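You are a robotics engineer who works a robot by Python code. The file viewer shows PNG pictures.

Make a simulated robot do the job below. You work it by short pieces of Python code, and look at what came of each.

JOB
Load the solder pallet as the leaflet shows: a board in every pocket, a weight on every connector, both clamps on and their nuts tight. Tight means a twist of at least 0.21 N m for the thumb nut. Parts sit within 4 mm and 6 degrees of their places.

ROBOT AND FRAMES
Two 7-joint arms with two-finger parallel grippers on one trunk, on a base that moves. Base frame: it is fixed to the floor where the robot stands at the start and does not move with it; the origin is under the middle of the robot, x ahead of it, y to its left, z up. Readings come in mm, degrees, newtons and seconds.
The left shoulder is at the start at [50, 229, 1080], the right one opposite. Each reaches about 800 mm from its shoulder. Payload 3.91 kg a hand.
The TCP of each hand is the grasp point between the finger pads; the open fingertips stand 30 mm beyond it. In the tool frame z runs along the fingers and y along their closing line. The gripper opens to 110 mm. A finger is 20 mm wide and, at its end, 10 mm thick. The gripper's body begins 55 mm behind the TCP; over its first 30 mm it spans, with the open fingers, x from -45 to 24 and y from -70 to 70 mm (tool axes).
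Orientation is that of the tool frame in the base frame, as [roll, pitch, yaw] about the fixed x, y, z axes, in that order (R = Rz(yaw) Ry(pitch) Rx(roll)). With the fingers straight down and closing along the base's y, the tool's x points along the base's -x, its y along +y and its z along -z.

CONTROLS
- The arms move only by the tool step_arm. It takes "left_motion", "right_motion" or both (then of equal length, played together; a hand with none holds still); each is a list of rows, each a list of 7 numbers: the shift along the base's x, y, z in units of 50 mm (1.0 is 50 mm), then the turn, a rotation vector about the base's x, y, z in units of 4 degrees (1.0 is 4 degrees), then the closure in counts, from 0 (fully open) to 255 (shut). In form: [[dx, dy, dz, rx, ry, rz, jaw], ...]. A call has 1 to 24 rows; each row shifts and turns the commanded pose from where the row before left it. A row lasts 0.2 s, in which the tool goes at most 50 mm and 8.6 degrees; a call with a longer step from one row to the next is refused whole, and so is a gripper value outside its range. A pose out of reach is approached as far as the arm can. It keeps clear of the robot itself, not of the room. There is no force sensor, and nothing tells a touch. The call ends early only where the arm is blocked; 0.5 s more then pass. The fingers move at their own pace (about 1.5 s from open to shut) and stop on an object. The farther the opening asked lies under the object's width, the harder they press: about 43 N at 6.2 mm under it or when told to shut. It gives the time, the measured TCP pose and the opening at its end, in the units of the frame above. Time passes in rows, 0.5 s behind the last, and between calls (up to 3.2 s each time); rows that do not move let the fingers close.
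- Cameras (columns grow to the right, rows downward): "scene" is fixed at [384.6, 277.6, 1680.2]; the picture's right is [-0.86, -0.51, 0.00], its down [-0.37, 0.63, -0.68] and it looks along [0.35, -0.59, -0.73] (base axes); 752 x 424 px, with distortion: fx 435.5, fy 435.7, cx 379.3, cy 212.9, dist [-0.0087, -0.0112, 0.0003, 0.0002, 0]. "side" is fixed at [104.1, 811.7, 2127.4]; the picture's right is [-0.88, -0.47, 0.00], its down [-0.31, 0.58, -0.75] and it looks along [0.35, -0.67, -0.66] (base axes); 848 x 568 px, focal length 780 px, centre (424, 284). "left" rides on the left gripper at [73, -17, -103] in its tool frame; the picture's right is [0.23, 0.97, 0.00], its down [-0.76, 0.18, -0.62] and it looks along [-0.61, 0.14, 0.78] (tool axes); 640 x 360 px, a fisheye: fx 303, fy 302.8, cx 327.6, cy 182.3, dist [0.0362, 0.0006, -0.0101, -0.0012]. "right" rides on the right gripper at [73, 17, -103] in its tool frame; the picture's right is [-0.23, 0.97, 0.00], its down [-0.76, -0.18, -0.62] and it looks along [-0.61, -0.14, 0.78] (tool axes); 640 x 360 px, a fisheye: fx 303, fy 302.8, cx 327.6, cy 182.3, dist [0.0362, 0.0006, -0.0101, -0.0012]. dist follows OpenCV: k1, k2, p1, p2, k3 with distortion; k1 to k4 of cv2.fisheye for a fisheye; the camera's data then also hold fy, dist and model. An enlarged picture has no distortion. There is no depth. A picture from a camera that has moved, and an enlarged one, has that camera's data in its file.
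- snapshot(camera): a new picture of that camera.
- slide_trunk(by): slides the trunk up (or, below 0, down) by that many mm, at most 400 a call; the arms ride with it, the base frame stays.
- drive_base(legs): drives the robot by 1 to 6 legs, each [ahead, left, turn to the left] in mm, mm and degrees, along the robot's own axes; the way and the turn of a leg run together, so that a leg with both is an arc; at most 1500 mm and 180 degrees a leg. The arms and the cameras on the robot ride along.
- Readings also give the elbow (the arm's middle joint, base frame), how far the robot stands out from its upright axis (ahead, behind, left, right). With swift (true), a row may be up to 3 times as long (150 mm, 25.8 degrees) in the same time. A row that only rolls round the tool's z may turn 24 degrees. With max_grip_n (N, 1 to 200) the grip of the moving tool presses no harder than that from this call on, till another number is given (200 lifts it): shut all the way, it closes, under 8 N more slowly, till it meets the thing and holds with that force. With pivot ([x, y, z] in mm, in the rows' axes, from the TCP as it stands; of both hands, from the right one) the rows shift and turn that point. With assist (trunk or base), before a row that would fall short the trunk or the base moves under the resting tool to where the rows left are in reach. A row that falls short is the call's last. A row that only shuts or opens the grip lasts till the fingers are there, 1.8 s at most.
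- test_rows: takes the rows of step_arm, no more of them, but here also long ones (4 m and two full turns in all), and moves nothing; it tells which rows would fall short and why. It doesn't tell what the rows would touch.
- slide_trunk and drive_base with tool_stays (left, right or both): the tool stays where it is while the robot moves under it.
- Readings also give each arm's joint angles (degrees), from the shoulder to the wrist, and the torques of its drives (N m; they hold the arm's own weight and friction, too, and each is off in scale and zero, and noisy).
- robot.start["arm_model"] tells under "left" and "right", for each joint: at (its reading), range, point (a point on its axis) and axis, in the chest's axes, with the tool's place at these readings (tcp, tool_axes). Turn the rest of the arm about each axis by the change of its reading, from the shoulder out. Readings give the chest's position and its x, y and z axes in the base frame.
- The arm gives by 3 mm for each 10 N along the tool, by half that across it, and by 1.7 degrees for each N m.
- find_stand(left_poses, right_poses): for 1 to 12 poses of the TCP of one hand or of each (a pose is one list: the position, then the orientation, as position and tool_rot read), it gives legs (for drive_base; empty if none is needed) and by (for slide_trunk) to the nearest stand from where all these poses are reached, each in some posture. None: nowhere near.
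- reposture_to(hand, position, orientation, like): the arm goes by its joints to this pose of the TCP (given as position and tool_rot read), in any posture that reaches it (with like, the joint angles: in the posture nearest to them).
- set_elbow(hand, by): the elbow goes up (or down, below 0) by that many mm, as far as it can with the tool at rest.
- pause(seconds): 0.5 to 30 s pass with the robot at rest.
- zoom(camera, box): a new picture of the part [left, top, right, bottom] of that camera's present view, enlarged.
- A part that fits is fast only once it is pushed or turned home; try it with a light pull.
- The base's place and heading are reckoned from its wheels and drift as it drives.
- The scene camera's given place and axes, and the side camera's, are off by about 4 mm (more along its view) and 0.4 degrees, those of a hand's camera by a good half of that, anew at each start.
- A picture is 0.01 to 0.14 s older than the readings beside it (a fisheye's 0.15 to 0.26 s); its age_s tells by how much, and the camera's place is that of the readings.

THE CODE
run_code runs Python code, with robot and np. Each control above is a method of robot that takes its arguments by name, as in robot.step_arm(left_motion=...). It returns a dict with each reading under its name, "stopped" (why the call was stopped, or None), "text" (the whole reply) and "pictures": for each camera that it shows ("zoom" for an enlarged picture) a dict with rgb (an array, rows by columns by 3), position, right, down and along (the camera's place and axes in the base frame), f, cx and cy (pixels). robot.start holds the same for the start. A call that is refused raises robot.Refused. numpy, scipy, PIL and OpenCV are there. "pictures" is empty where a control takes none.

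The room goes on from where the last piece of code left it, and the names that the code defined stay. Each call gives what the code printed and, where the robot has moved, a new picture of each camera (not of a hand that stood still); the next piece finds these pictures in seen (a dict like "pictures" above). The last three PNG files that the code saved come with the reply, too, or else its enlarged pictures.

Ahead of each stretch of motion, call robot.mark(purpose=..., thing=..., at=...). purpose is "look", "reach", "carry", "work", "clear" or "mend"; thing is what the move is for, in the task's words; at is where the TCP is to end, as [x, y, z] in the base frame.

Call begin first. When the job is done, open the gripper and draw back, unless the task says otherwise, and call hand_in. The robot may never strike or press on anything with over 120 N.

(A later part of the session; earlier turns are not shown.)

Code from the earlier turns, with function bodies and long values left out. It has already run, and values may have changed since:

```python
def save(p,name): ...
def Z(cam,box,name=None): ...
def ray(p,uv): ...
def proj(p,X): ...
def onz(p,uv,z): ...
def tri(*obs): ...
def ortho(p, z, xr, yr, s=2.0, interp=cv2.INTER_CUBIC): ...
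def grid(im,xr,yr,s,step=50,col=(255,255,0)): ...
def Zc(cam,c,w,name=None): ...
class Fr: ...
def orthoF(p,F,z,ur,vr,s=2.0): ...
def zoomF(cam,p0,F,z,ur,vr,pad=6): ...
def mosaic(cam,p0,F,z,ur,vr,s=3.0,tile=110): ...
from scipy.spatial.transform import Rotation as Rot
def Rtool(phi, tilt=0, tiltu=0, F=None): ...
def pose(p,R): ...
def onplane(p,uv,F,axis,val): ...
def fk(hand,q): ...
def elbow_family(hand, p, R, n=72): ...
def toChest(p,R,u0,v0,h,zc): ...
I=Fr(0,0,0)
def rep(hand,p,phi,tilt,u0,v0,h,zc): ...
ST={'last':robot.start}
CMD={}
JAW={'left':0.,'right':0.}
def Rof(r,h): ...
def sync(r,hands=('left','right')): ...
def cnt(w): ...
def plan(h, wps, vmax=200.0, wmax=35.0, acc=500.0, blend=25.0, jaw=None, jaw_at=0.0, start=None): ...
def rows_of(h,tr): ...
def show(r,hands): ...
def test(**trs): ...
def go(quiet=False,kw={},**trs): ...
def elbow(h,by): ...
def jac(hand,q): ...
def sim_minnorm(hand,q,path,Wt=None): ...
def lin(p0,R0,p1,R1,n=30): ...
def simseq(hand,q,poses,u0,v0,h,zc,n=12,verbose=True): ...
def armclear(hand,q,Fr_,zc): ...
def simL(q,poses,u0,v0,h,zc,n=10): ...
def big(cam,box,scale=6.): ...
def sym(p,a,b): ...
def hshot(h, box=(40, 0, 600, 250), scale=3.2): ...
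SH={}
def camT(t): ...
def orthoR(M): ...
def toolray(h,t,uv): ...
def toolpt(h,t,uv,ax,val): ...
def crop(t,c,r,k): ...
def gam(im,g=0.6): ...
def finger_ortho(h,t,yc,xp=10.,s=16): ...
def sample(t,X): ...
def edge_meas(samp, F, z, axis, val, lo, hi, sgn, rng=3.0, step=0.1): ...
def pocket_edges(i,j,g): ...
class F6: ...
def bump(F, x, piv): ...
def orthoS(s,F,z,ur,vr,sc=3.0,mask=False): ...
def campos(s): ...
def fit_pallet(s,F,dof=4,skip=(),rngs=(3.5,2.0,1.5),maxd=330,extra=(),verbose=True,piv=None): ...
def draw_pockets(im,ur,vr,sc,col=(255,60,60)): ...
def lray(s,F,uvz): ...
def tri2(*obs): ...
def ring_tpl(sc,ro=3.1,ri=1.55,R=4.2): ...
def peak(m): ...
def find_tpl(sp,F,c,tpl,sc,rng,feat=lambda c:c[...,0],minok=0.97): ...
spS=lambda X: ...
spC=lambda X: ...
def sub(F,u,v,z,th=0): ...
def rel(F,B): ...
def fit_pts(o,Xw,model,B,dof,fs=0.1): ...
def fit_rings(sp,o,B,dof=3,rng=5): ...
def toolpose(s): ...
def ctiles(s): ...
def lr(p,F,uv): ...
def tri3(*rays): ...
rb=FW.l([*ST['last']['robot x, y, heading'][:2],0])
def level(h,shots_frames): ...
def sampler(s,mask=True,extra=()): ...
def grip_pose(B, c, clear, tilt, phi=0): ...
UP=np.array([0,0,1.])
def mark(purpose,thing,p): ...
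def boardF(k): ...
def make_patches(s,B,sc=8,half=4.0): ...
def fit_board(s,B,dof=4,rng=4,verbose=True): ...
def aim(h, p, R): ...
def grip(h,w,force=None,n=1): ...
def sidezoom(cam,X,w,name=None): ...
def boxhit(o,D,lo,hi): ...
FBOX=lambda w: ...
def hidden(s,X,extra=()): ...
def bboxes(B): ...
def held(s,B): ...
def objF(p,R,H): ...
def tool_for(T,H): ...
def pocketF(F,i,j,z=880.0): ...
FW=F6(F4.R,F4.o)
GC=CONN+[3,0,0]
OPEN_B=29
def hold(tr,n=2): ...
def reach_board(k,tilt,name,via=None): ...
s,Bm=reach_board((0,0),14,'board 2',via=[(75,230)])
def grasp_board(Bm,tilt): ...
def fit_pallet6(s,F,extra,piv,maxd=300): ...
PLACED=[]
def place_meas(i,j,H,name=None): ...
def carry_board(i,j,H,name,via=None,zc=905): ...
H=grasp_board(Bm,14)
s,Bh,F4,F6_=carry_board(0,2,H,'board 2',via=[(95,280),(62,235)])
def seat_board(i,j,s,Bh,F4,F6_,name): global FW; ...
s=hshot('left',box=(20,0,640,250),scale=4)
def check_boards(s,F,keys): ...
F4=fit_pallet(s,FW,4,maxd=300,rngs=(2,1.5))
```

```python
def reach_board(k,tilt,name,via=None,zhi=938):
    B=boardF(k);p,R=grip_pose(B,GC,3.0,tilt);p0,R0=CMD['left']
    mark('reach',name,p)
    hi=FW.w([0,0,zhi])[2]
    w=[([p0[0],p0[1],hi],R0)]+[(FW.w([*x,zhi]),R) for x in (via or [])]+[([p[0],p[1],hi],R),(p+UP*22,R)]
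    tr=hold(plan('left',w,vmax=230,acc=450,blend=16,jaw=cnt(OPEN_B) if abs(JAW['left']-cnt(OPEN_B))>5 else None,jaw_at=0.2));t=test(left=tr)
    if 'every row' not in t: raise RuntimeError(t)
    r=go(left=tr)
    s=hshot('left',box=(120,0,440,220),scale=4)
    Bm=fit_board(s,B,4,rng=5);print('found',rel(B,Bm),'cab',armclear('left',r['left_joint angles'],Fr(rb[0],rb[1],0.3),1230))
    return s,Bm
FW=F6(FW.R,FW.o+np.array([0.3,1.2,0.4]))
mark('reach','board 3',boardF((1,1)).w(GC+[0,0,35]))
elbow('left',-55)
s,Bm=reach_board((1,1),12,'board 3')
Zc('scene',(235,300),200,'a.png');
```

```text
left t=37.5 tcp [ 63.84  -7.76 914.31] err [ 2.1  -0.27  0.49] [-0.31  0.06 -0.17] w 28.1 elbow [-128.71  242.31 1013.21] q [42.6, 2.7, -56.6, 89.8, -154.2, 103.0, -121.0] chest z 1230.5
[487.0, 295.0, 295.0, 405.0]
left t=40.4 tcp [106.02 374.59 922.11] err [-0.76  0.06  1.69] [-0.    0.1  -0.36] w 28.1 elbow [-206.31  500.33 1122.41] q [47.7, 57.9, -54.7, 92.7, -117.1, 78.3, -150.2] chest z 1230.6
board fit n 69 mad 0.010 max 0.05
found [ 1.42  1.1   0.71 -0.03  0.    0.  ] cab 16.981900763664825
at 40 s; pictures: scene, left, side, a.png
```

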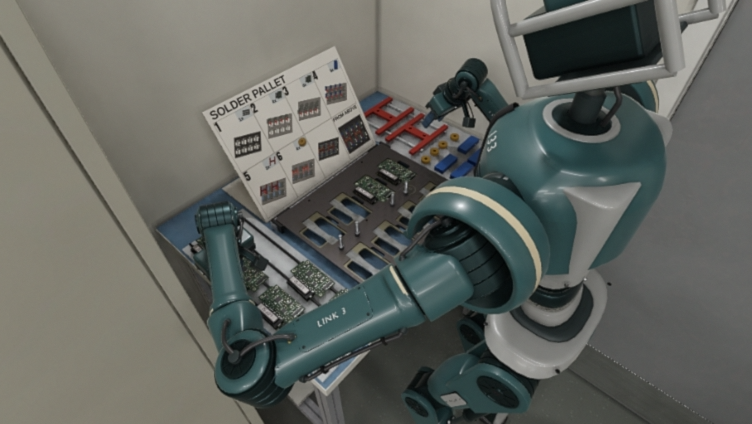

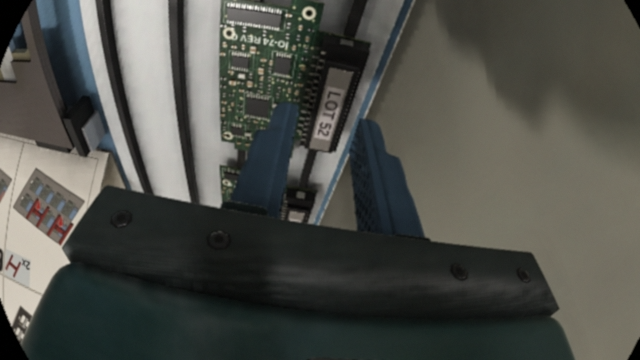

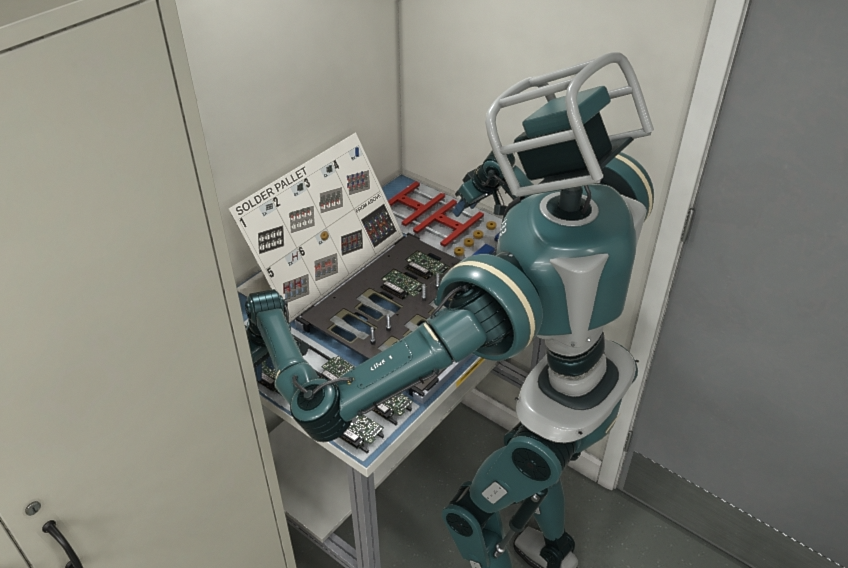

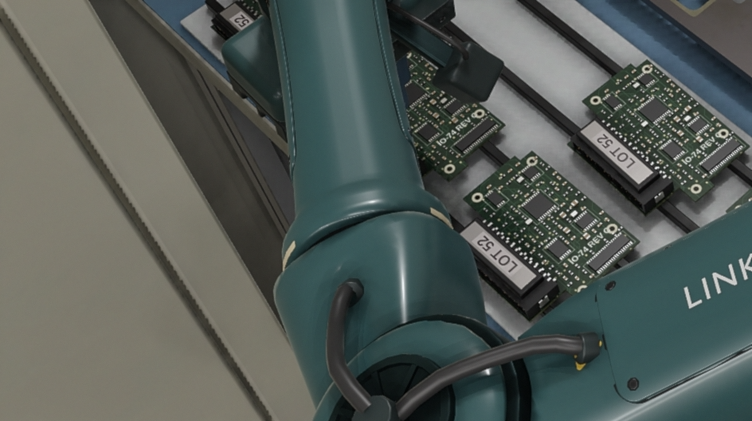

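```python
def blendF(Fa,Fb,g,piv):
    # frame between Fa (g=0) and Fb (g=1) at the local point piv
    R=Rot.from_rotvec(g*Rot.from_matrix(Fb.R@Fa.R.T).as_rotvec()).as_matrix()@Fa.R
    c=(1-g)*Fa.w(piv)+g*Fb.w(piv);return F6(R,c-R@np.array(piv,float))
def seat_board(i,j,s,Bh,F4,F6_,name):
    global FW
    piv=FW.l(pocketF(FW,i,j).o);Fm=blendF(FW,F4,0.55,piv)
    H=held(s,Bh);T=pocketF(Fm,i,j,879.55)
    T.o[2]=(pocketF(F4,i,j,879.55).o[2]+pocketF(F6_,i,j,879.55).o[2])/2
    p,R=aim('left',*tool_for(T,H))
    go(left=hold(plan('left',[(p+UP*5,R),(p,R)],vmax=25,acc=80,blend=2)))
    s,Bh,F4,F6_=place_meas(i,j,H)
    e=rel(pocketF(F6_,i,j),Bh)
    if not(abs(e[0])<1.8 and abs(e[1])<1.8 and e[2]<0.9): raise RuntimeError('not seated')
    mark('clear',name,p+UP*30)
    go(left=[(p,R,cnt(28.5))],quiet=True);PLACED.append((i,j));FW=blendF(FW,F4,0.5,piv)
H=grasp_board(Bm,12)
s,Bh,F4,F6_=carry_board(0,1,H,'board 3')
seat_board(0,1,s,Bh,F4,F6_,'board 3')
```

```text
left t=42.3 tcp [108.22 374.79 900.51] err [ 0.03 -0.88  1.38] [0.1  0.07 0.04] w 19.9 elbow [-202.63  493.07 1112.31] q [46.4, 56.6, -55.6, 90.2, -118.4, 75.8, -150.4] chest z 1230.5
board fit n 68 mad 0.012 max 0.10
moved at grip [-1.03 -0.26 -0.45  0.2  -0.09 -0.03]
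left t=45.0 tcp [ 66.53  83.13 923.11] err [ 2.41 -0.86  0.23] [0.07 0.02 0.05] w 19.9 elbow [-110.1   348.33 1063.71] q [52.7, 22.9, -66.6, 99.8, -134.0, 96.3, -115.4] chest z 1230.8
board fit n 68 mad 0.016 max 0.10
pallet fit n 48 (u 25, v 23) inl 43 mad 0.051 centre [ 757.26 -371.59  880.29] yaw -10.53 tilt [-0.13 -0.09]
board in pocket frame 4: [ 0.51 -0.62  6.71  0.07 -0.14  0.03]  6: [ 0.48 -0.7   6.82  0.08 -0.01  0.13] slip [-0.04 -0.01  0.02 -0.07 -0.09  0.  ]
left t=46.3 tcp [ 65.26  84.52 916.11] err [1.46 0.18 0.47] [0.12 0.12 0.07] w 19.9 elbow [-110.55  349.67 1058.31] q [52.2, 23.0, -67.1, 99.5, -134.5, 95.4, -115.5] chest z 1230.8
board fit n 68 mad 0.015 max 0.10
pallet fit n 41 (u 23, v 18) inl 36 mad 0.059 centre [ 757.12 -372.4   879.62] yaw -10.56 tilt [-0.17 -0.03]
board in pocket frame 4: [ 0.17  0.54  0.16  0.08 -0.16  0.06]  6: [0.09 0.53 0.22 0.05 0.01 0.08] slip [ 0. -0. -0. -0.  0. -0.]
at 47 s; pictures: scene, left, side, a.png
```

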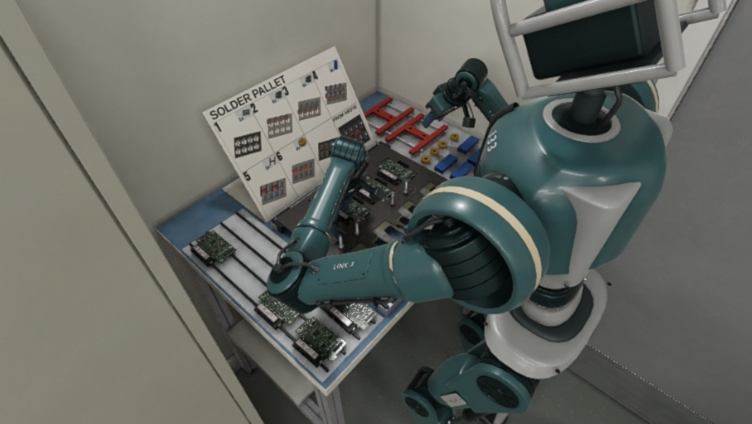

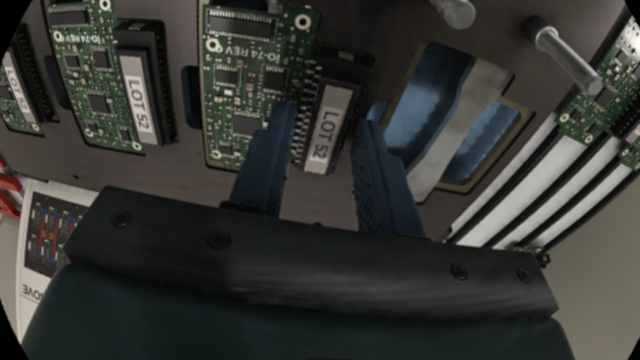

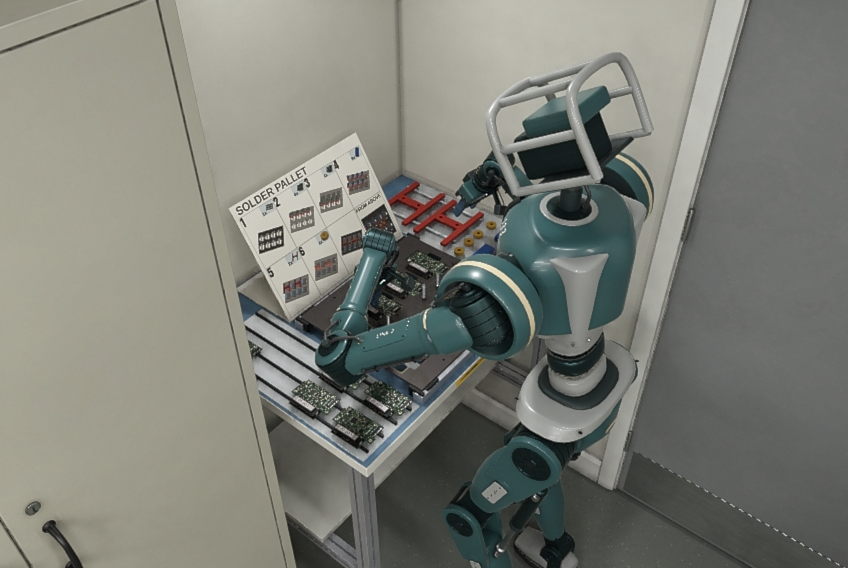

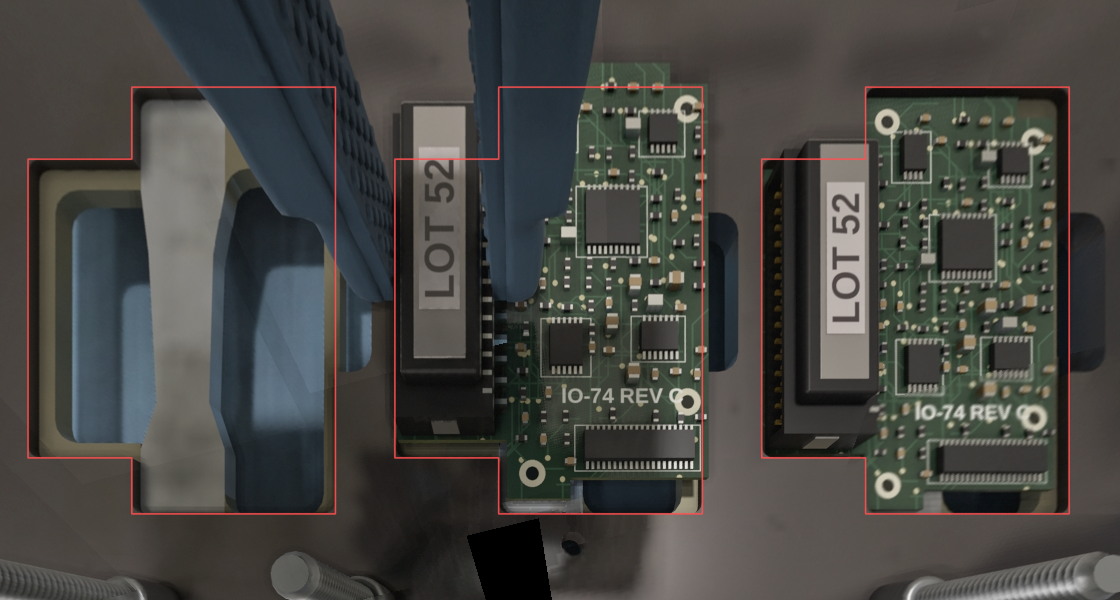

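```python
s,Bm=reach_board((0,1),14,'board 4')
H=grasp_board(Bm,14)
s,Bh,F4,F6_=carry_board(0,0,H,'board 4')
seat_board(0,0,s,Bh,F4,F6_,'board 4')
```

```text
left t=49.6 tcp [225.62 373.95 921.53] err [-0.17 -0.74  1.  ] [-0.1   0.1  -0.09] w 28.9 elbow [-116.39  415.48 1119.33] q [61.5, 37.4, -56.6, 56.0, -119.7, 75.7, -167.3] chest z 1230.1
board fit n 69 mad 0.014 max 0.04
found [-0.25  1.6  -0.89  0.11  0.    0.  ] cab 24.230106913673147
left t=51.4 tcp [226.17 375.37 899.93] err [ 0.73 -0.9   2.29] [ 0.22 -0.13 -0.17] w 19.6 elbow [-117.18  414.82 1108.33] q [60.0, 36.4, -57.3, 53.9, -120.2, 72.6, -167.9] chest z 1230.1
board fit n 67 mad 0.020 max 0.20
moved at grip [-0.11 -0.17 -0.08 -0.4  -0.11 -0.01]
left t=53.9 tcp [ 62.41 176.37 923.33] err [0.65 0.81 0.72] [ 0.01  0.   -0.17] w 19.6 elbow [-148.12  423.73 1073.23] q [49.8, 38.8, -63.6, 108.7, -131.9, 91.0, -120.9] chest z 1230.1
board fit n 67 mad 0.019 max 0.18
pallet fit n 32 (u 18, v 14) inl 28 mad 0.051 centre [ 757.39 -371.95  879.2 ] yaw -10.44 tilt [-0.07  0.02]
board in pocket frame 4: [ 0.24 -0.6   8.18 -0.3   0.12 -0.08]  6: [ 0.22 -0.63  8.07 -0.29  0.19 -0.1 ] slip [-0.01 -0.02 -0.01 -0.06 -0.08 -0.02]
left t=55.2 tcp [ 60.94 174.98 915.43] err [-0.58 -0.86  1.33] [-0.2  -0.12  0.07] w 19.6 elbow [-151.54  424.62 1074.13] q [49.1, 38.8, -64.1, 108.2, -132.8, 90.0, -120.4] chest z 1230.1
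board fit n 67 mad 0.019 max 0.18
pallet fit n 28 (u 13, v 15) inl 25 mad 0.039 centre [ 758.25 -372.02  878.87] yaw -10.32 tilt [-0.2  -0.01]
board in pocket frame 4: [-0.18 -0.39  0.25  0.2   0.08 -0.09]  6: [-0.2  -0.51  0.12  0.21  0.28 -0.08] slip [ 0.   -0.   -0.    0.   -0.    0.01]
at 56 s; pictures: scene, left, side, a.png
```

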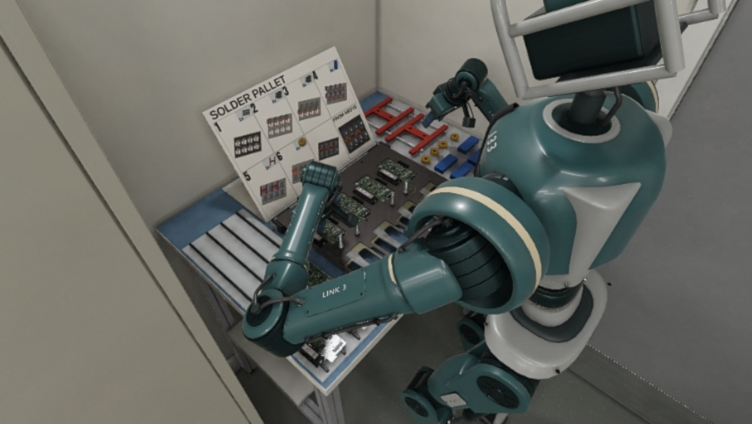

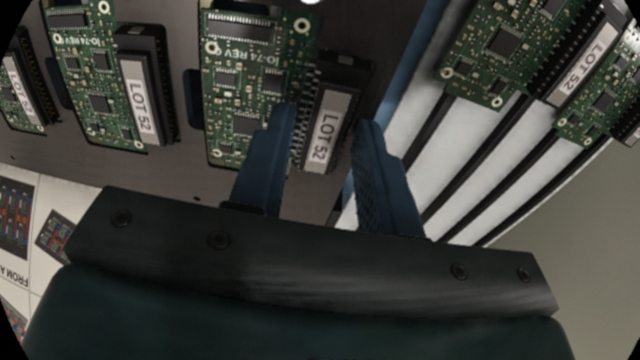

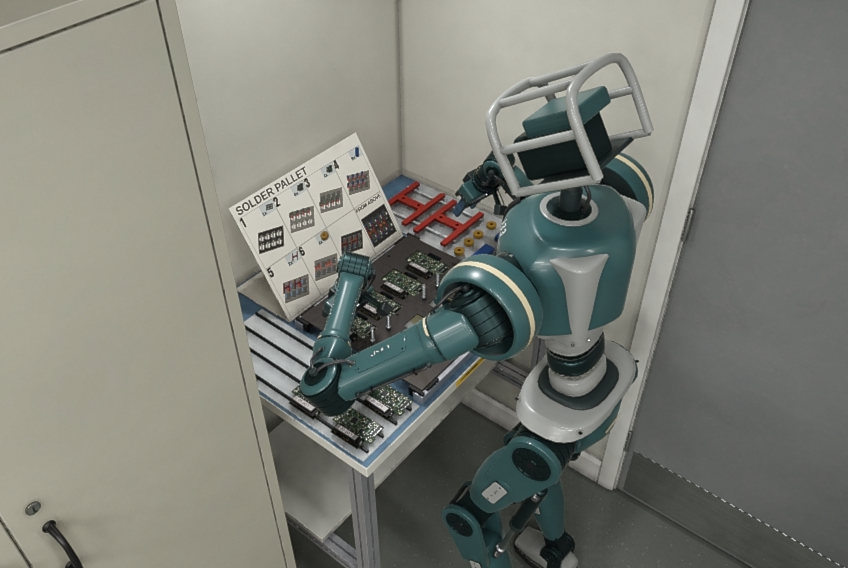

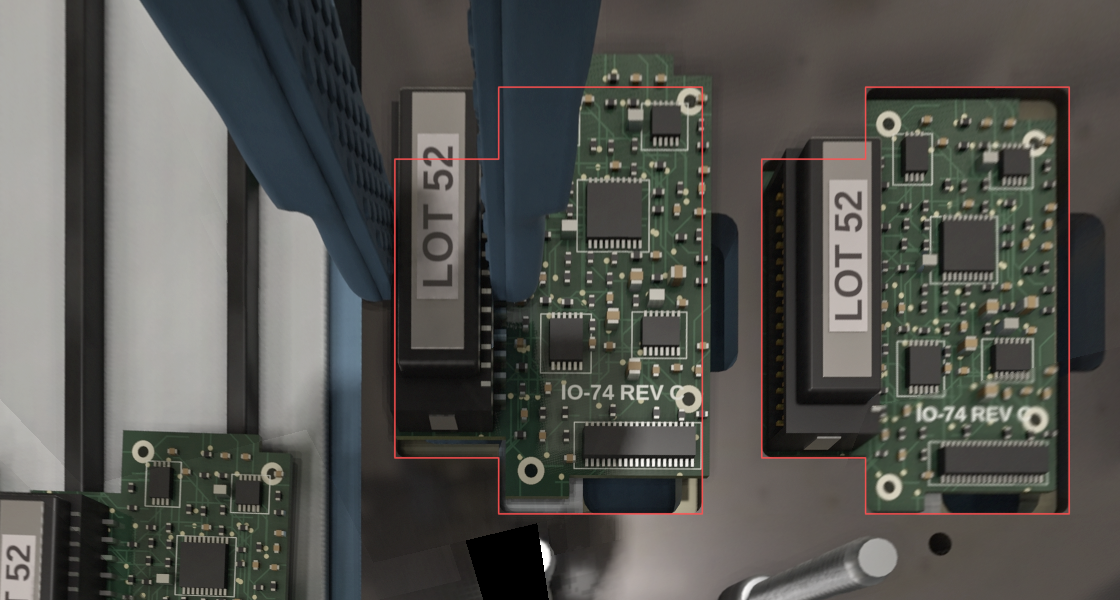

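```python
s,Bm=reach_board((2,0),6,'board 5')
H=grasp_board(Bm,6)
s,Bh,F4,F6_=carry_board(1,3,H,'board 5',via=[(-86,262)])
seat_board(1,3,s,Bh,F4,F6_,'board 5')
```

```text
left t=57.7 tcp [ -7.04 285.12 918.98] err [ 1.24 -0.74 -0.9 ] [ 0.09 -0.2  -0.05] w 28.9 elbow [-229.2   506.02 1118.28] q [41.9, 61.4, -58.0, 119.0, -118.9, 85.8, -130.8] chest z 1230.0
board fit n 60 mad 0.022 max 0.16
found [-1.3   1.    1.88 -0.04  0.    0.  ] cab 89.35902712012086
left t=59.5 tcp [ -8.6  286.46 900.38] err [ 0.91 -0.45  0.61] [-0.22  0.17 -0.09] w 20.4 elbow [-233.95  508.09 1112.98] q [40.0, 61.1, -59.2, 117.4, -120.4, 83.1, -131.5] chest z 1230.0
board fit n 66 mad 0.016 max 0.08
moved at grip [ 1.15 -0.39 -0.69  0.    0.08  0.05]
left t=62.8 tcp [-82.21 -98.78 923.58] err [0.32 0.51 1.03] [-0.02 -0.04 -0.04] w 20.4 elbow [ -76.98  202.63 1081.58] q [60.7, -4.5, -87.4, 96.3, -124.5, 97.9, -82.8] chest z 1230.6
board fit n 66 mad 0.013 max 0.12
pallet fit n 32 (u 15, v 17) inl 28 mad 0.021 centre [ 757.64 -372.55  878.34] yaw -10.46 tilt [-0.17 -0.08]
board in pocket frame 4: [ 0.13 -0.22  8.59 -0.01 -0.06 -0.19]  6: [ 0.24  0.09  8.07 -0.02  0.11 -0.11] slip [-0.   -0.06 -0.04 -0.08 -0.09 -0.1 ]
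left t=64.1 tcp [-82.96 -99.12 914.58] err [-0.28  0.12  0.69] [-0.14  0.02 -0.12] w 20.4 elbow [ -79.12  204.88 1079.78] q [60.2, -4.3, -88.3, 95.8, -125.2, 96.8, -82.9] chest z 1230.6
board fit n 66 mad 0.014 max 0.12
pallet fit n 29 (u 13, v 16) inl 26 mad 0.020 centre [ 757.82 -372.78  878.53] yaw -10.50 tilt [-0.18  0.  ]
board in pocket frame 4: [ 0.23  0.11 -0.48  0.09 -0.02 -0.14]  6: [ 0.02  0.31 -0.63  0.    0.17 -0.14] slip [ 0.   -0.01 -0.    0.    0.   -0.01]
at 65 s; pictures: scene, left, side, a.png
```

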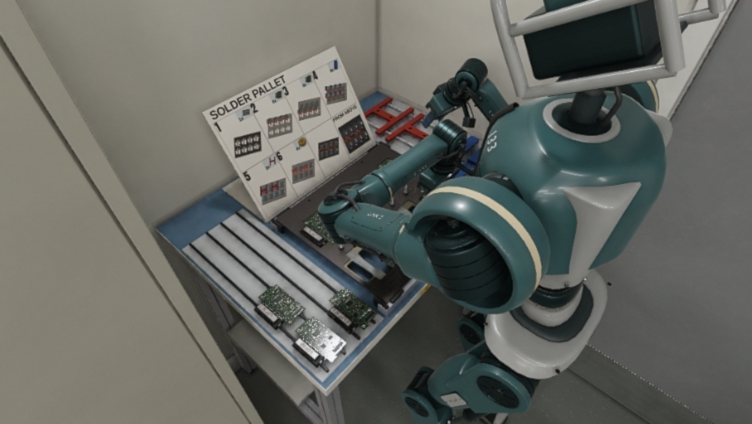

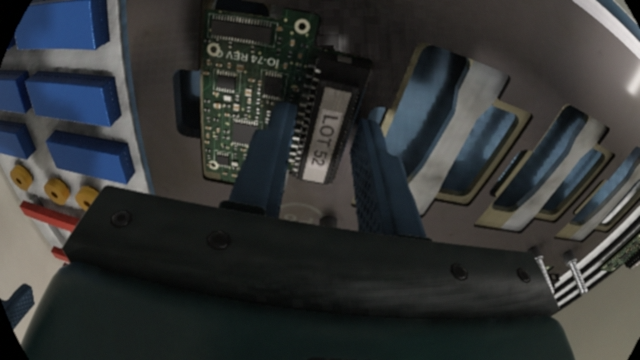

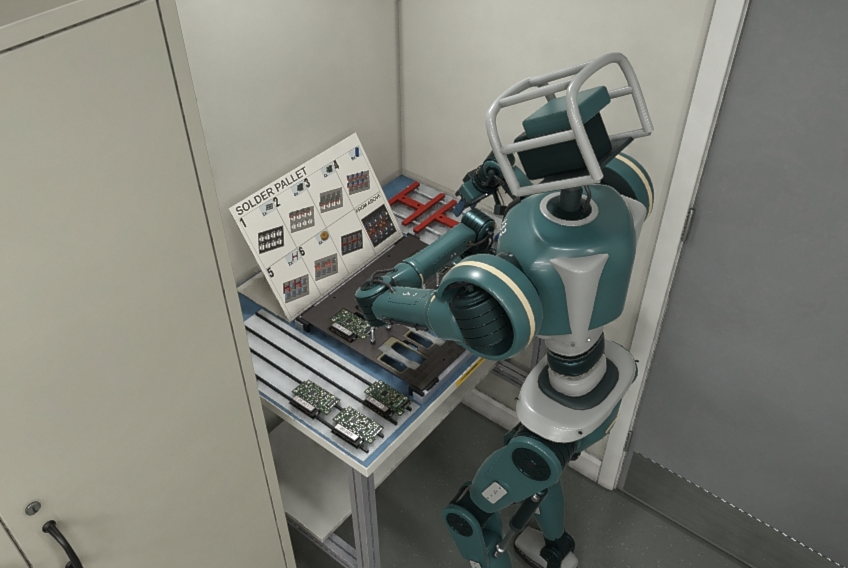

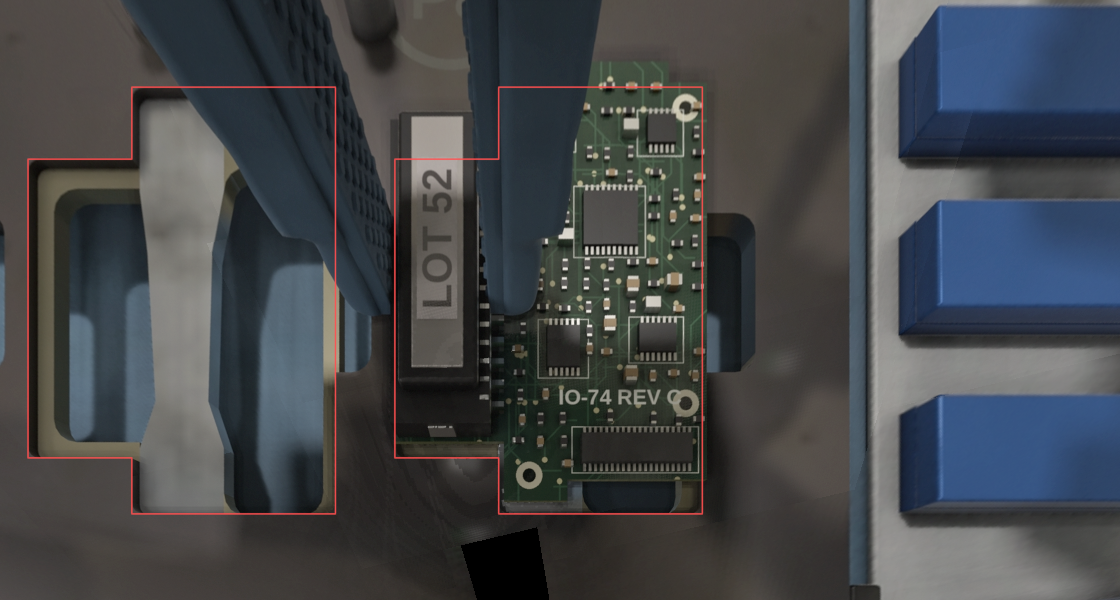

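```python
s,Bm=reach_board((2,1),6,'board 6',via=[(-72,200)])
H=grasp_board(Bm,6)
s,Bh,F4,F6_=carry_board(1,2,H,'board 6',via=[(-86,268)])
seat_board(1,2,s,Bh,F4,F6_,'board 6')
```

```text
left t=68.2 tcp [ -9.43 374.04 920.27] err [-0.07 -0.66  0.39] [-0.    0.    0.04] w 29.1 elbow [-267.99  539.4  1190.27] q [58.5, 76.4, -78.3, 114.3, -108.6, 71.2, -139.7] chest z 1230.3
board fit n 62 mad 0.021 max 0.16
found [-0.29  1.48  0.62 -0.05  0.    0.  ] cab 51.3341994889277
left t=70.1 tcp [ -9.71 376.13 899.17] err [-0.08 -0.06  0.67] [ 0.   -0.1   0.11] w 20.1 elbow [-264.17  539.09 1179.27] q [56.3, 75.4, -79.4, 112.5, -110.6, 68.2, -139.7] chest z 1230.3
board fit n 65 mad 0.013 max 0.08
moved at grip [ 0.25 -0.37  0.42  0.05  0.07 -0.1 ]
left t=73.4 tcp [-81.11  -8.01 920.97] err [ 0.5  -0.34 -0.56] [ 0.01  0.01 -0.09] w 20.1 elbow [ -80.29  291.04 1082.77] q [59.9, 12.3, -87.1, 113.0, -124.9, 98.4, -83.1] chest z 1231.4
board fit n 66 mad 0.014 max 0.12
pallet fit n 35 (u 15, v 20) inl 32 mad 0.022 centre [ 759.41 -372.36  878.86] yaw -10.48 tilt [-0.18 -0.11]
board in pocket frame 4: [-1.57 -0.23  7.65 -0.22  0.02 -0.1 ]  6: [-1.57 -0.48  7.51 -0.15  0.2   0.01] slip [-0.02 -0.03 -0.05 -0.07 -0.1  -0.05]
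left t=74.7 tcp [-79.52  -7.82 912.97] err [ 1.34 -0.23 -0.6 ] [-0.03  0.12 -0.17] w 20.1 elbow [ -82.21  291.5  1075.37] q [59.5, 12.4, -87.8, 112.0, -125.6, 97.3, -83.7] chest z 1231.4
board fit n 66 mad 0.014 max 0.12
pallet fit n 42 (u 20, v 22) inl 40 mad 0.030 centre [ 757.87 -372.02  879.04] yaw -10.47 tilt [-0.11 -0.03]
board in pocket frame 4: [ 0.8  -0.36 -0.45 -0.12  0.03 -0.07]  6: [ 0.81 -0.4  -0.49 -0.1   0.14 -0.04] slip [-0. -0. -0.  0. -0. -0.]
at 75 s; pictures: scene, left, side, a.png
```

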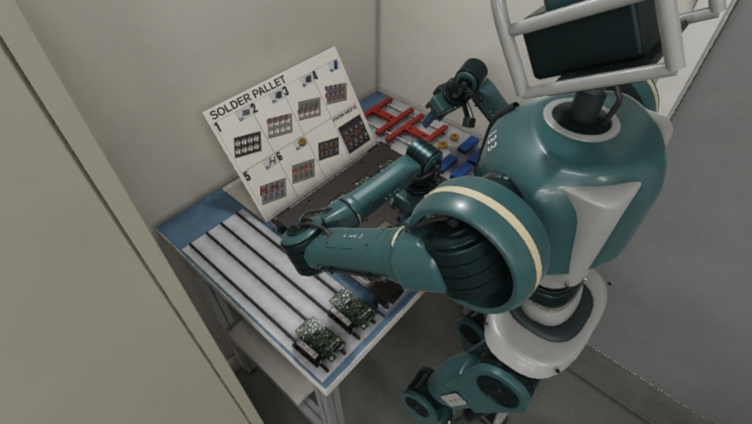

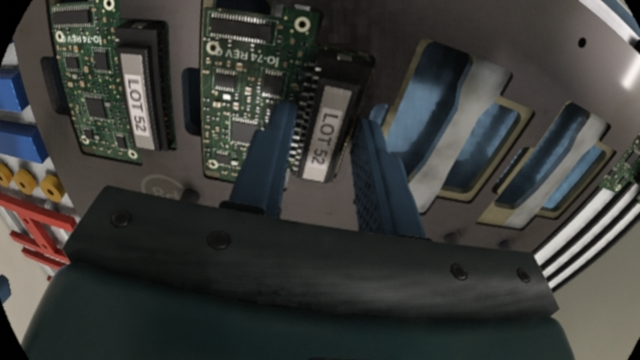

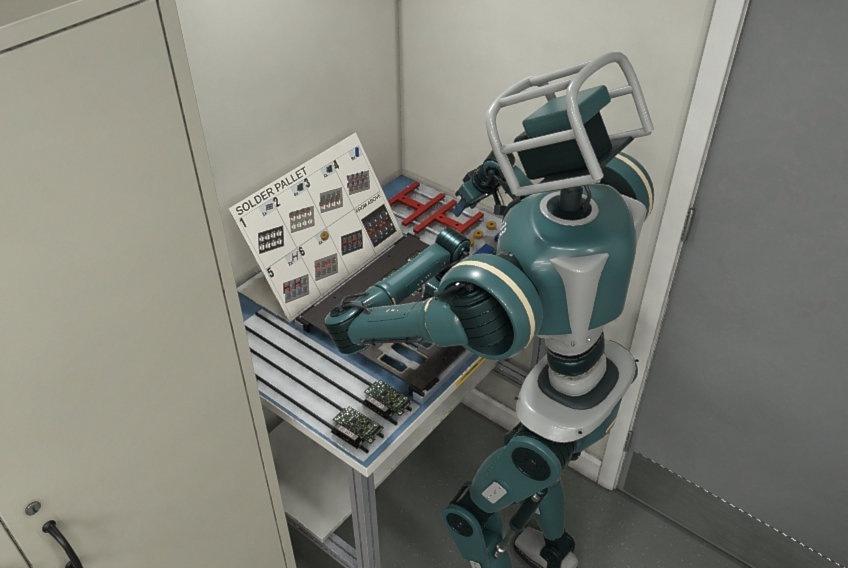

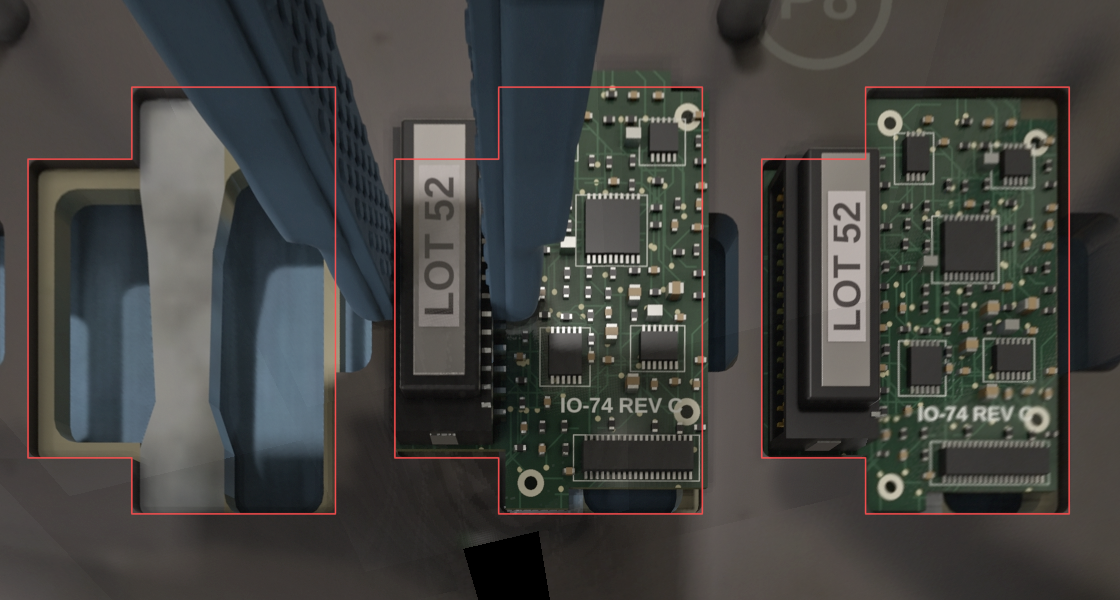

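```python
s,Bm=reach_board((3,0),0,'board 7',zhi=934)
H=grasp_board(Bm,0)
s,Bh,F4,F6_=carry_board(1,1,H,'board 7',zc=901)
seat_board(1,1,s,Bh,F4,F6_,'board 7')
```

```text
left t=77.8 tcp [-127.26  282.64  920.35] err [-0.5   1.26  1.35] [-0.   -0.1  -0.18] w 28.8 elbow [-267.3   538.34 1177.25] q [54.1, 75.6, -83.0, 138.3, -117.1, 78.5, -116.5] chest z 1230.9
board fit n 44 mad 0.025 max 0.31
found [-0.27 -0.35 -0.26  0.06  0.    0.  ] cab 140.8682311170384
left t=79.6 tcp [-126.35  282.1   895.75] err [ 0.73  1.06 -0.99] [-0.   -0.17  0.13] w 19.7 elbow [-264.18  536.88 1168.85] q [51.5, 74.1, -84.6, 136.1, -120.7, 76.2, -115.7] chest z 1230.9
board fit n 43 mad 0.022 max 0.25
moved at grip [-0.15 -0.27  0.3  -0.01  0.22  0.27]
left t=81.9 tcp [-77.5   84.49 920.25] err [ 0.53  0.33 -0.27] [-0.1   0.14 -0.33] w 19.7 elbow [-105.4   384.92 1093.85] q [59.7, 30.5, -83.9, 120.9, -117.1, 94.5, -92.5] chest z 1231.3
board fit n 66 mad 0.021 max 0.28
pallet fit n 31 (u 18, v 13) inl 29 mad 0.025 centre [ 756.75 -372.07  879.03] yaw -10.44 tilt [-0.14  0.01]
board in pocket frame 4: [ 0.98 -0.02  7.62 -0.4  -0.18 -0.31]  6: [ 0.95  0.01  7.59 -0.41 -0.04 -0.32] slip [ 0.06 -0.04 -0.15 -0.07 -0.14 -0.31]
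left t=83.2 tcp [-76.31  83.59 913.55] err [ 2.54 -0.42  0.87] [-0.08 -0.13 -0.14] w 19.7 elbow [-107.74  384.39 1090.25] q [59.1, 30.2, -84.8, 120.6, -118.6, 94.1, -91.8] chest z 1231.3
board fit n 66 mad 0.021 max 0.27
pallet fit n 26 (u 15, v 11) inl 24 mad 0.025 centre [ 757.02 -372.08  878.81] yaw -10.47 tilt [-0.15 -0.08]
board in pocket frame 4: [ 0.34  0.04 -0.18  0.05  0.16 -0.11]  6: [ 0.35 -0.11 -0.13  0.08  0.31 -0.03] slip [ 0.   -0.   -0.    0.01  0.    0.  ]
at 84 s; pictures: scene, left, side, a.png
```

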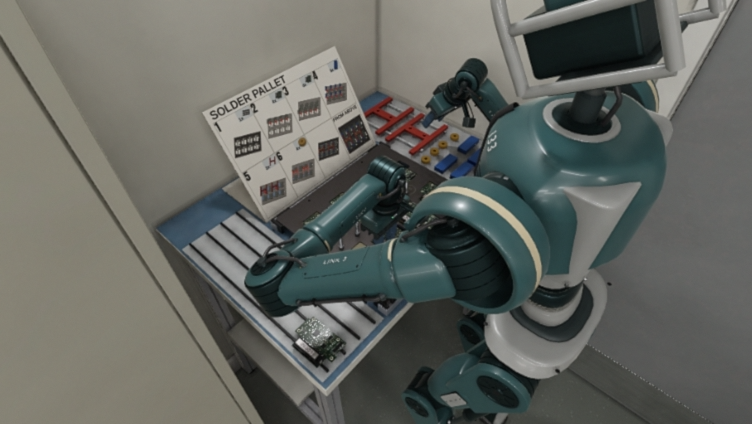

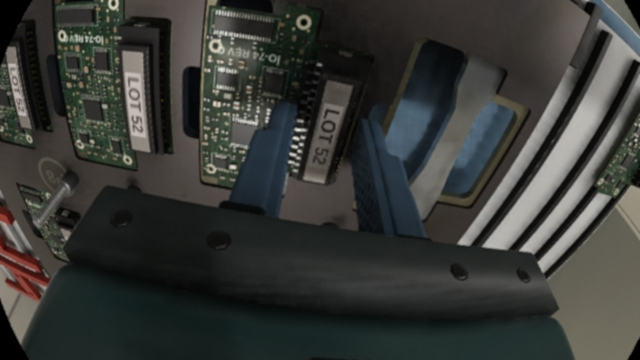

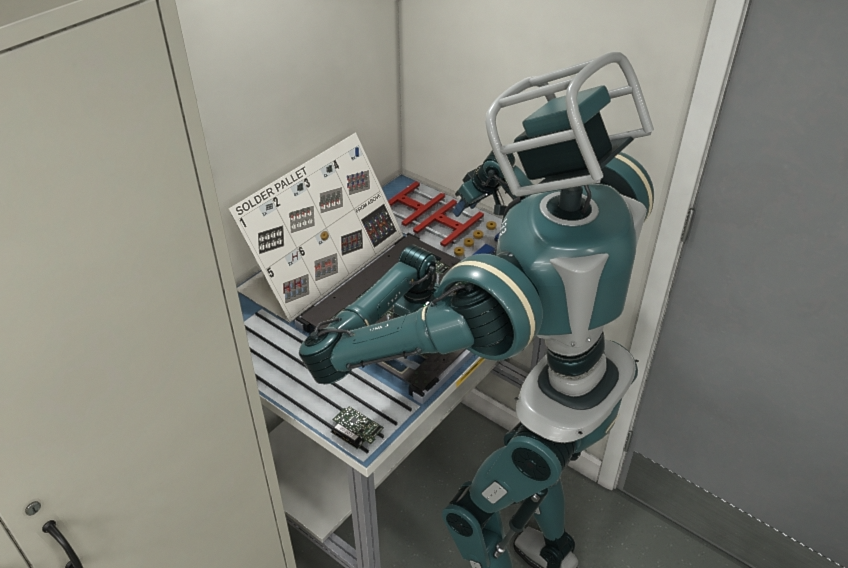

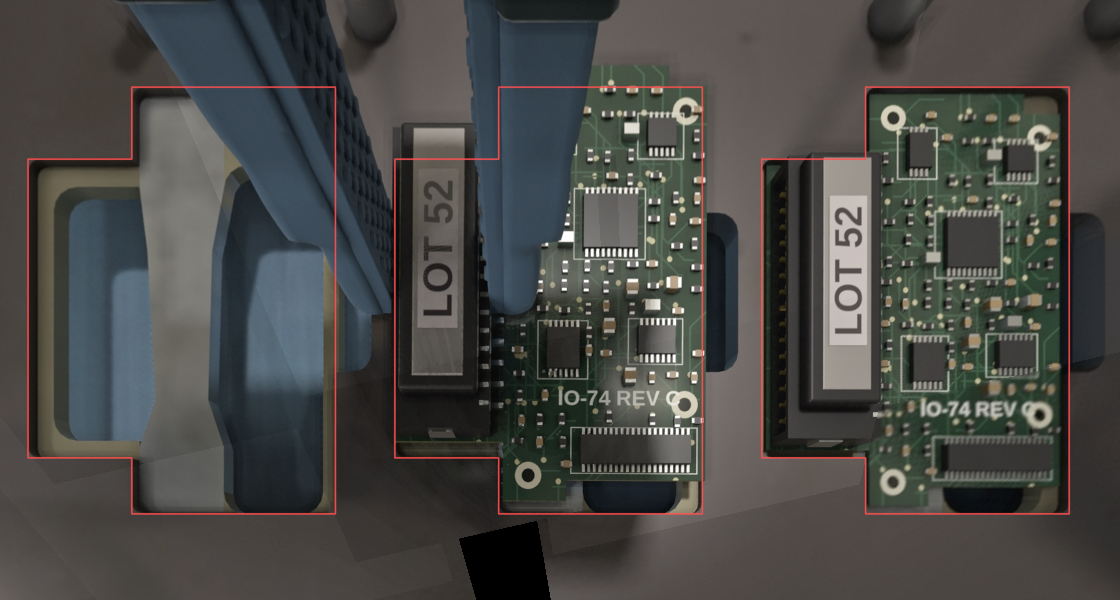

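```python
s,Bm=reach_board((3,1),0,'board 8',zhi=934)
H=grasp_board(Bm,0)
s,Bh,F4,F6_=carry_board(1,0,H,'board 8',zc=901)
seat_board(1,0,s,Bh,F4,F6_,'board 8')
```

```text
left t=86.3 tcp [-127.48  373.49  919.22] err [-1.1  -1.31  0.22] [ 0.2  -0.1  -0.21] w 29.1 elbow [-336.38  554.26 1224.02] q [52.0, 91.6, -81.4, 132.4, -110.3, 68.1, -134.0] chest z 1231.3
board fit n 53 mad 0.024 max 0.30
found [ 0.43  2.14 -0.51  0.    0.    0.  ] cab 114.01506958570155
left t=88.1 tcp [-123.92  376.8   898.22] err [ 2.09 -0.17  1.73] [0.14 0.13 0.04] w 20.2 elbow [-328.58  553.87 1222.72] q [49.8, 89.6, -83.0, 129.5, -112.5, 65.2, -133.8] chest z 1231.3
board fit n 50 mad 0.023 max 0.27
moved at grip [-0.84 -0.45  0.39  0.21  0.23  0.08]
left t=90.4 tcp [-77.22 176.24 920.82] err [-0.03  0.3   0.27] [-0.23 -0.19  0.07] w 20.2 elbow [-161.98  467.8  1119.52] q [57.9, 49.4, -81.4, 128.2, -115.8, 89.5, -102.9] chest z 1230.8
board fit n 57 mad 0.030 max 0.23
pallet fit n 19 (u 9, v 10) inl 19 mad 0.013 centre [ 757.58 -372.98  878.71] yaw -10.47 tilt [-0.25  0.05]
board in pocket frame 4: [-0.    0.93  8.36  0.   -0.05 -0.41]  6: [-0.11  0.6   7.87  0.09  0.2  -0.47] slip [-0.   -0.   -0.04 -0.08 -0.23 -0.25]
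left t=91.7 tcp [-77.48 175.99 912.32] err [-0.2   0.75  0.05] [-0.03 -0.2   0.08] w 20.2 elbow [-160.34  464.44 1115.22] q [57.3, 48.6, -82.3, 127.5, -117.3, 89.5, -102.5] chest z 1230.8
board fit n 61 mad 0.027 max 0.25
pallet fit n 20 (u 8, v 12) inl 20 mad 0.031 centre [ 758.2  -372.05  878.79] yaw -10.43 tilt [-0.19 -0.11]
board in pocket frame 4: [-0.41 -0.78 -0.68  0.06  0.11  0.19]  6: [-0.44 -0.73 -0.42  0.08  0.3   0.31] slip [-0.01  0.    0.01  0.    0.01  0.01]
at 92 s; pictures: scene, left, side, a.png
```

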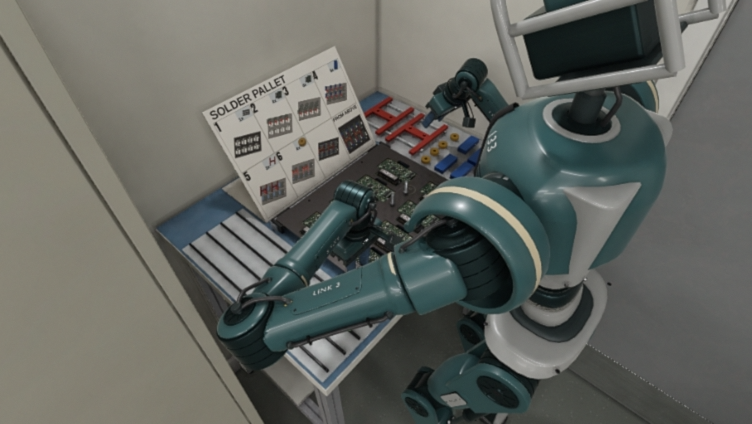

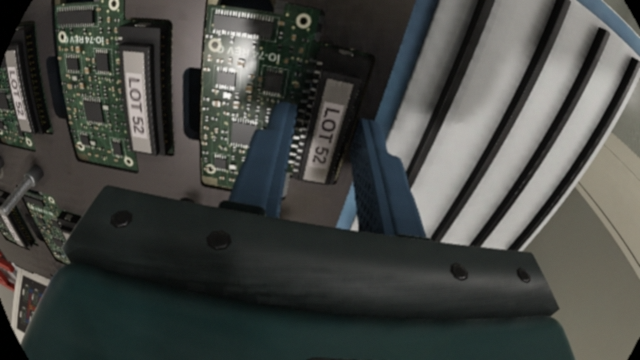

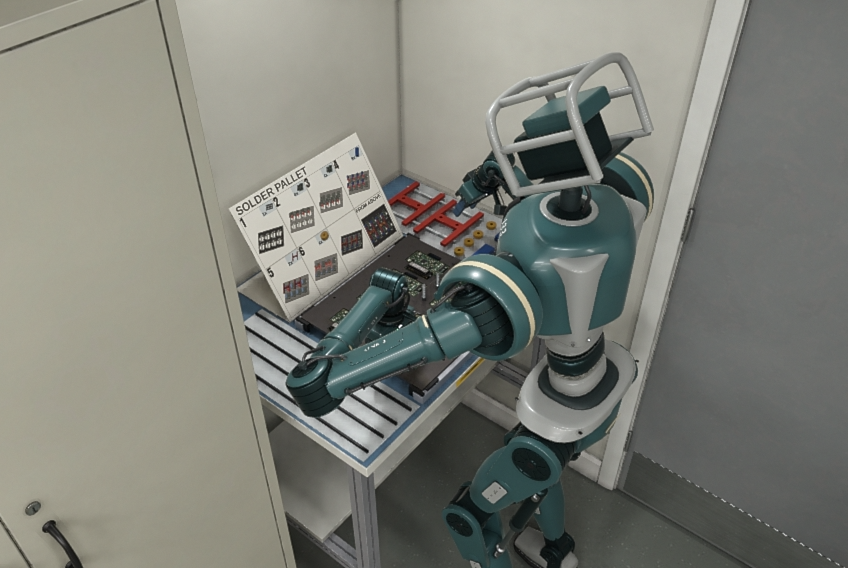

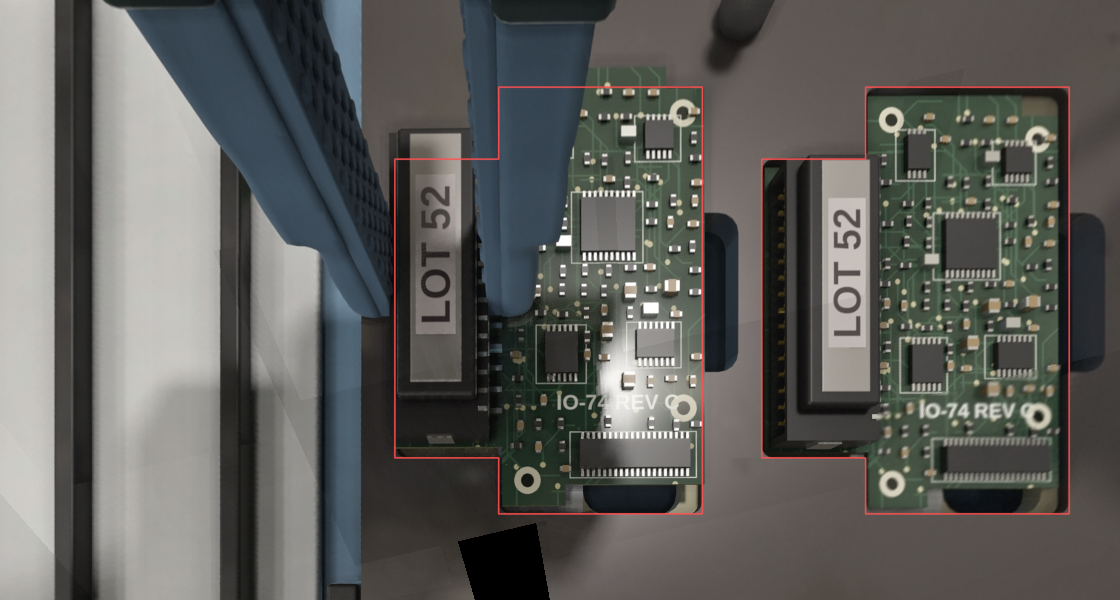

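```python
p0,R0=CMD['left'];pk=FW.w([-128,318,965])
mark('clear','board 8',pk)
tr=plan('left',[(p0+UP*45,R0),(pk,R0)],vmax=200,blend=25);print(test(left=tr))
go(left=tr)
rb=FW.l([*ST['last']['robot x, y, heading'][:2],0]);hb=ST['last']['robot x, y, heading'][2]-FW.th;print(rb,hb)
def drive_to(u,v,h):
    r=ST['last'];c=FW.l(r['chest position']);ax=np.array(r['chest axes'])[0];h0=np.degrees(np.arctan2(ax[1],ax[0]))-FW.th
    d=Rot.from_euler('z',-(h0+h)/2,degrees=True).apply([u-c[0],v-c[1],0])
    print('from',c,h0,'leg',d[:2],h-h0)
    r=robot.drive_base(legs=[[float(d[0]),float(d[1]),float(h-h0)]]);sync(r)
    ax=np.array(r['chest axes'])[0];print('now',FW.l(r['chest position']),np.degrees(np.arctan2(ax[1],ax[0]))-FW.th,r['stopped']);show(r,['left','right']);return r
mark('reach','weights',FW.w([54,-55,987]))
r=drive_to(-439,165,10)
SH['R3']=hshot('right',box=(20,0,640,260),scale=4)
```

```text
every row is in reach
left t=94.1 tcp [-128.85  318.44  965.99] err [-0.85  0.44  0.99] [-0.13 -0.2  -0.02] w 29.3 elbow [-308.52  550.84 1214.49] q [56.7, 85.8, -75.8, 140.7, -106.4, 80.0, -124.1] chest z 1230.8
[-394.27   13.92    1.99] 0.5366596071394572
from [-394.84   14.22 1232.79] 0.23584367806688356 leg [-30.54 154.12] 9.764156321933116
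now [-440.42  162.32 1232.09] 10.110077200771705 None
left t=96.2 tcp [-229.49  507.13  965.39] err [0. 0. 0.] [0. 0. 0.] w 29.3 elbow [-446.61  705.48 1210.69] q [56.7, 85.7, -75.8, 140.8, -106.4, 80.2, -124.0] chest z 1230.1
right t=96.2 tcp [ 54.88 -53.53 988.19] err [0. 0. 0.] [0. 0. 0.] w 42.1 elbow [-246.28 -153.03  956.59] q [13.3, 21.7, -0.9, 124.5, -163.6, 106.6, -159.4] chest z 1230.1
at 96 s; pictures: scene, right, left, side, 616_zoom.png, 617_zoom.png, 618_zoom.png
```

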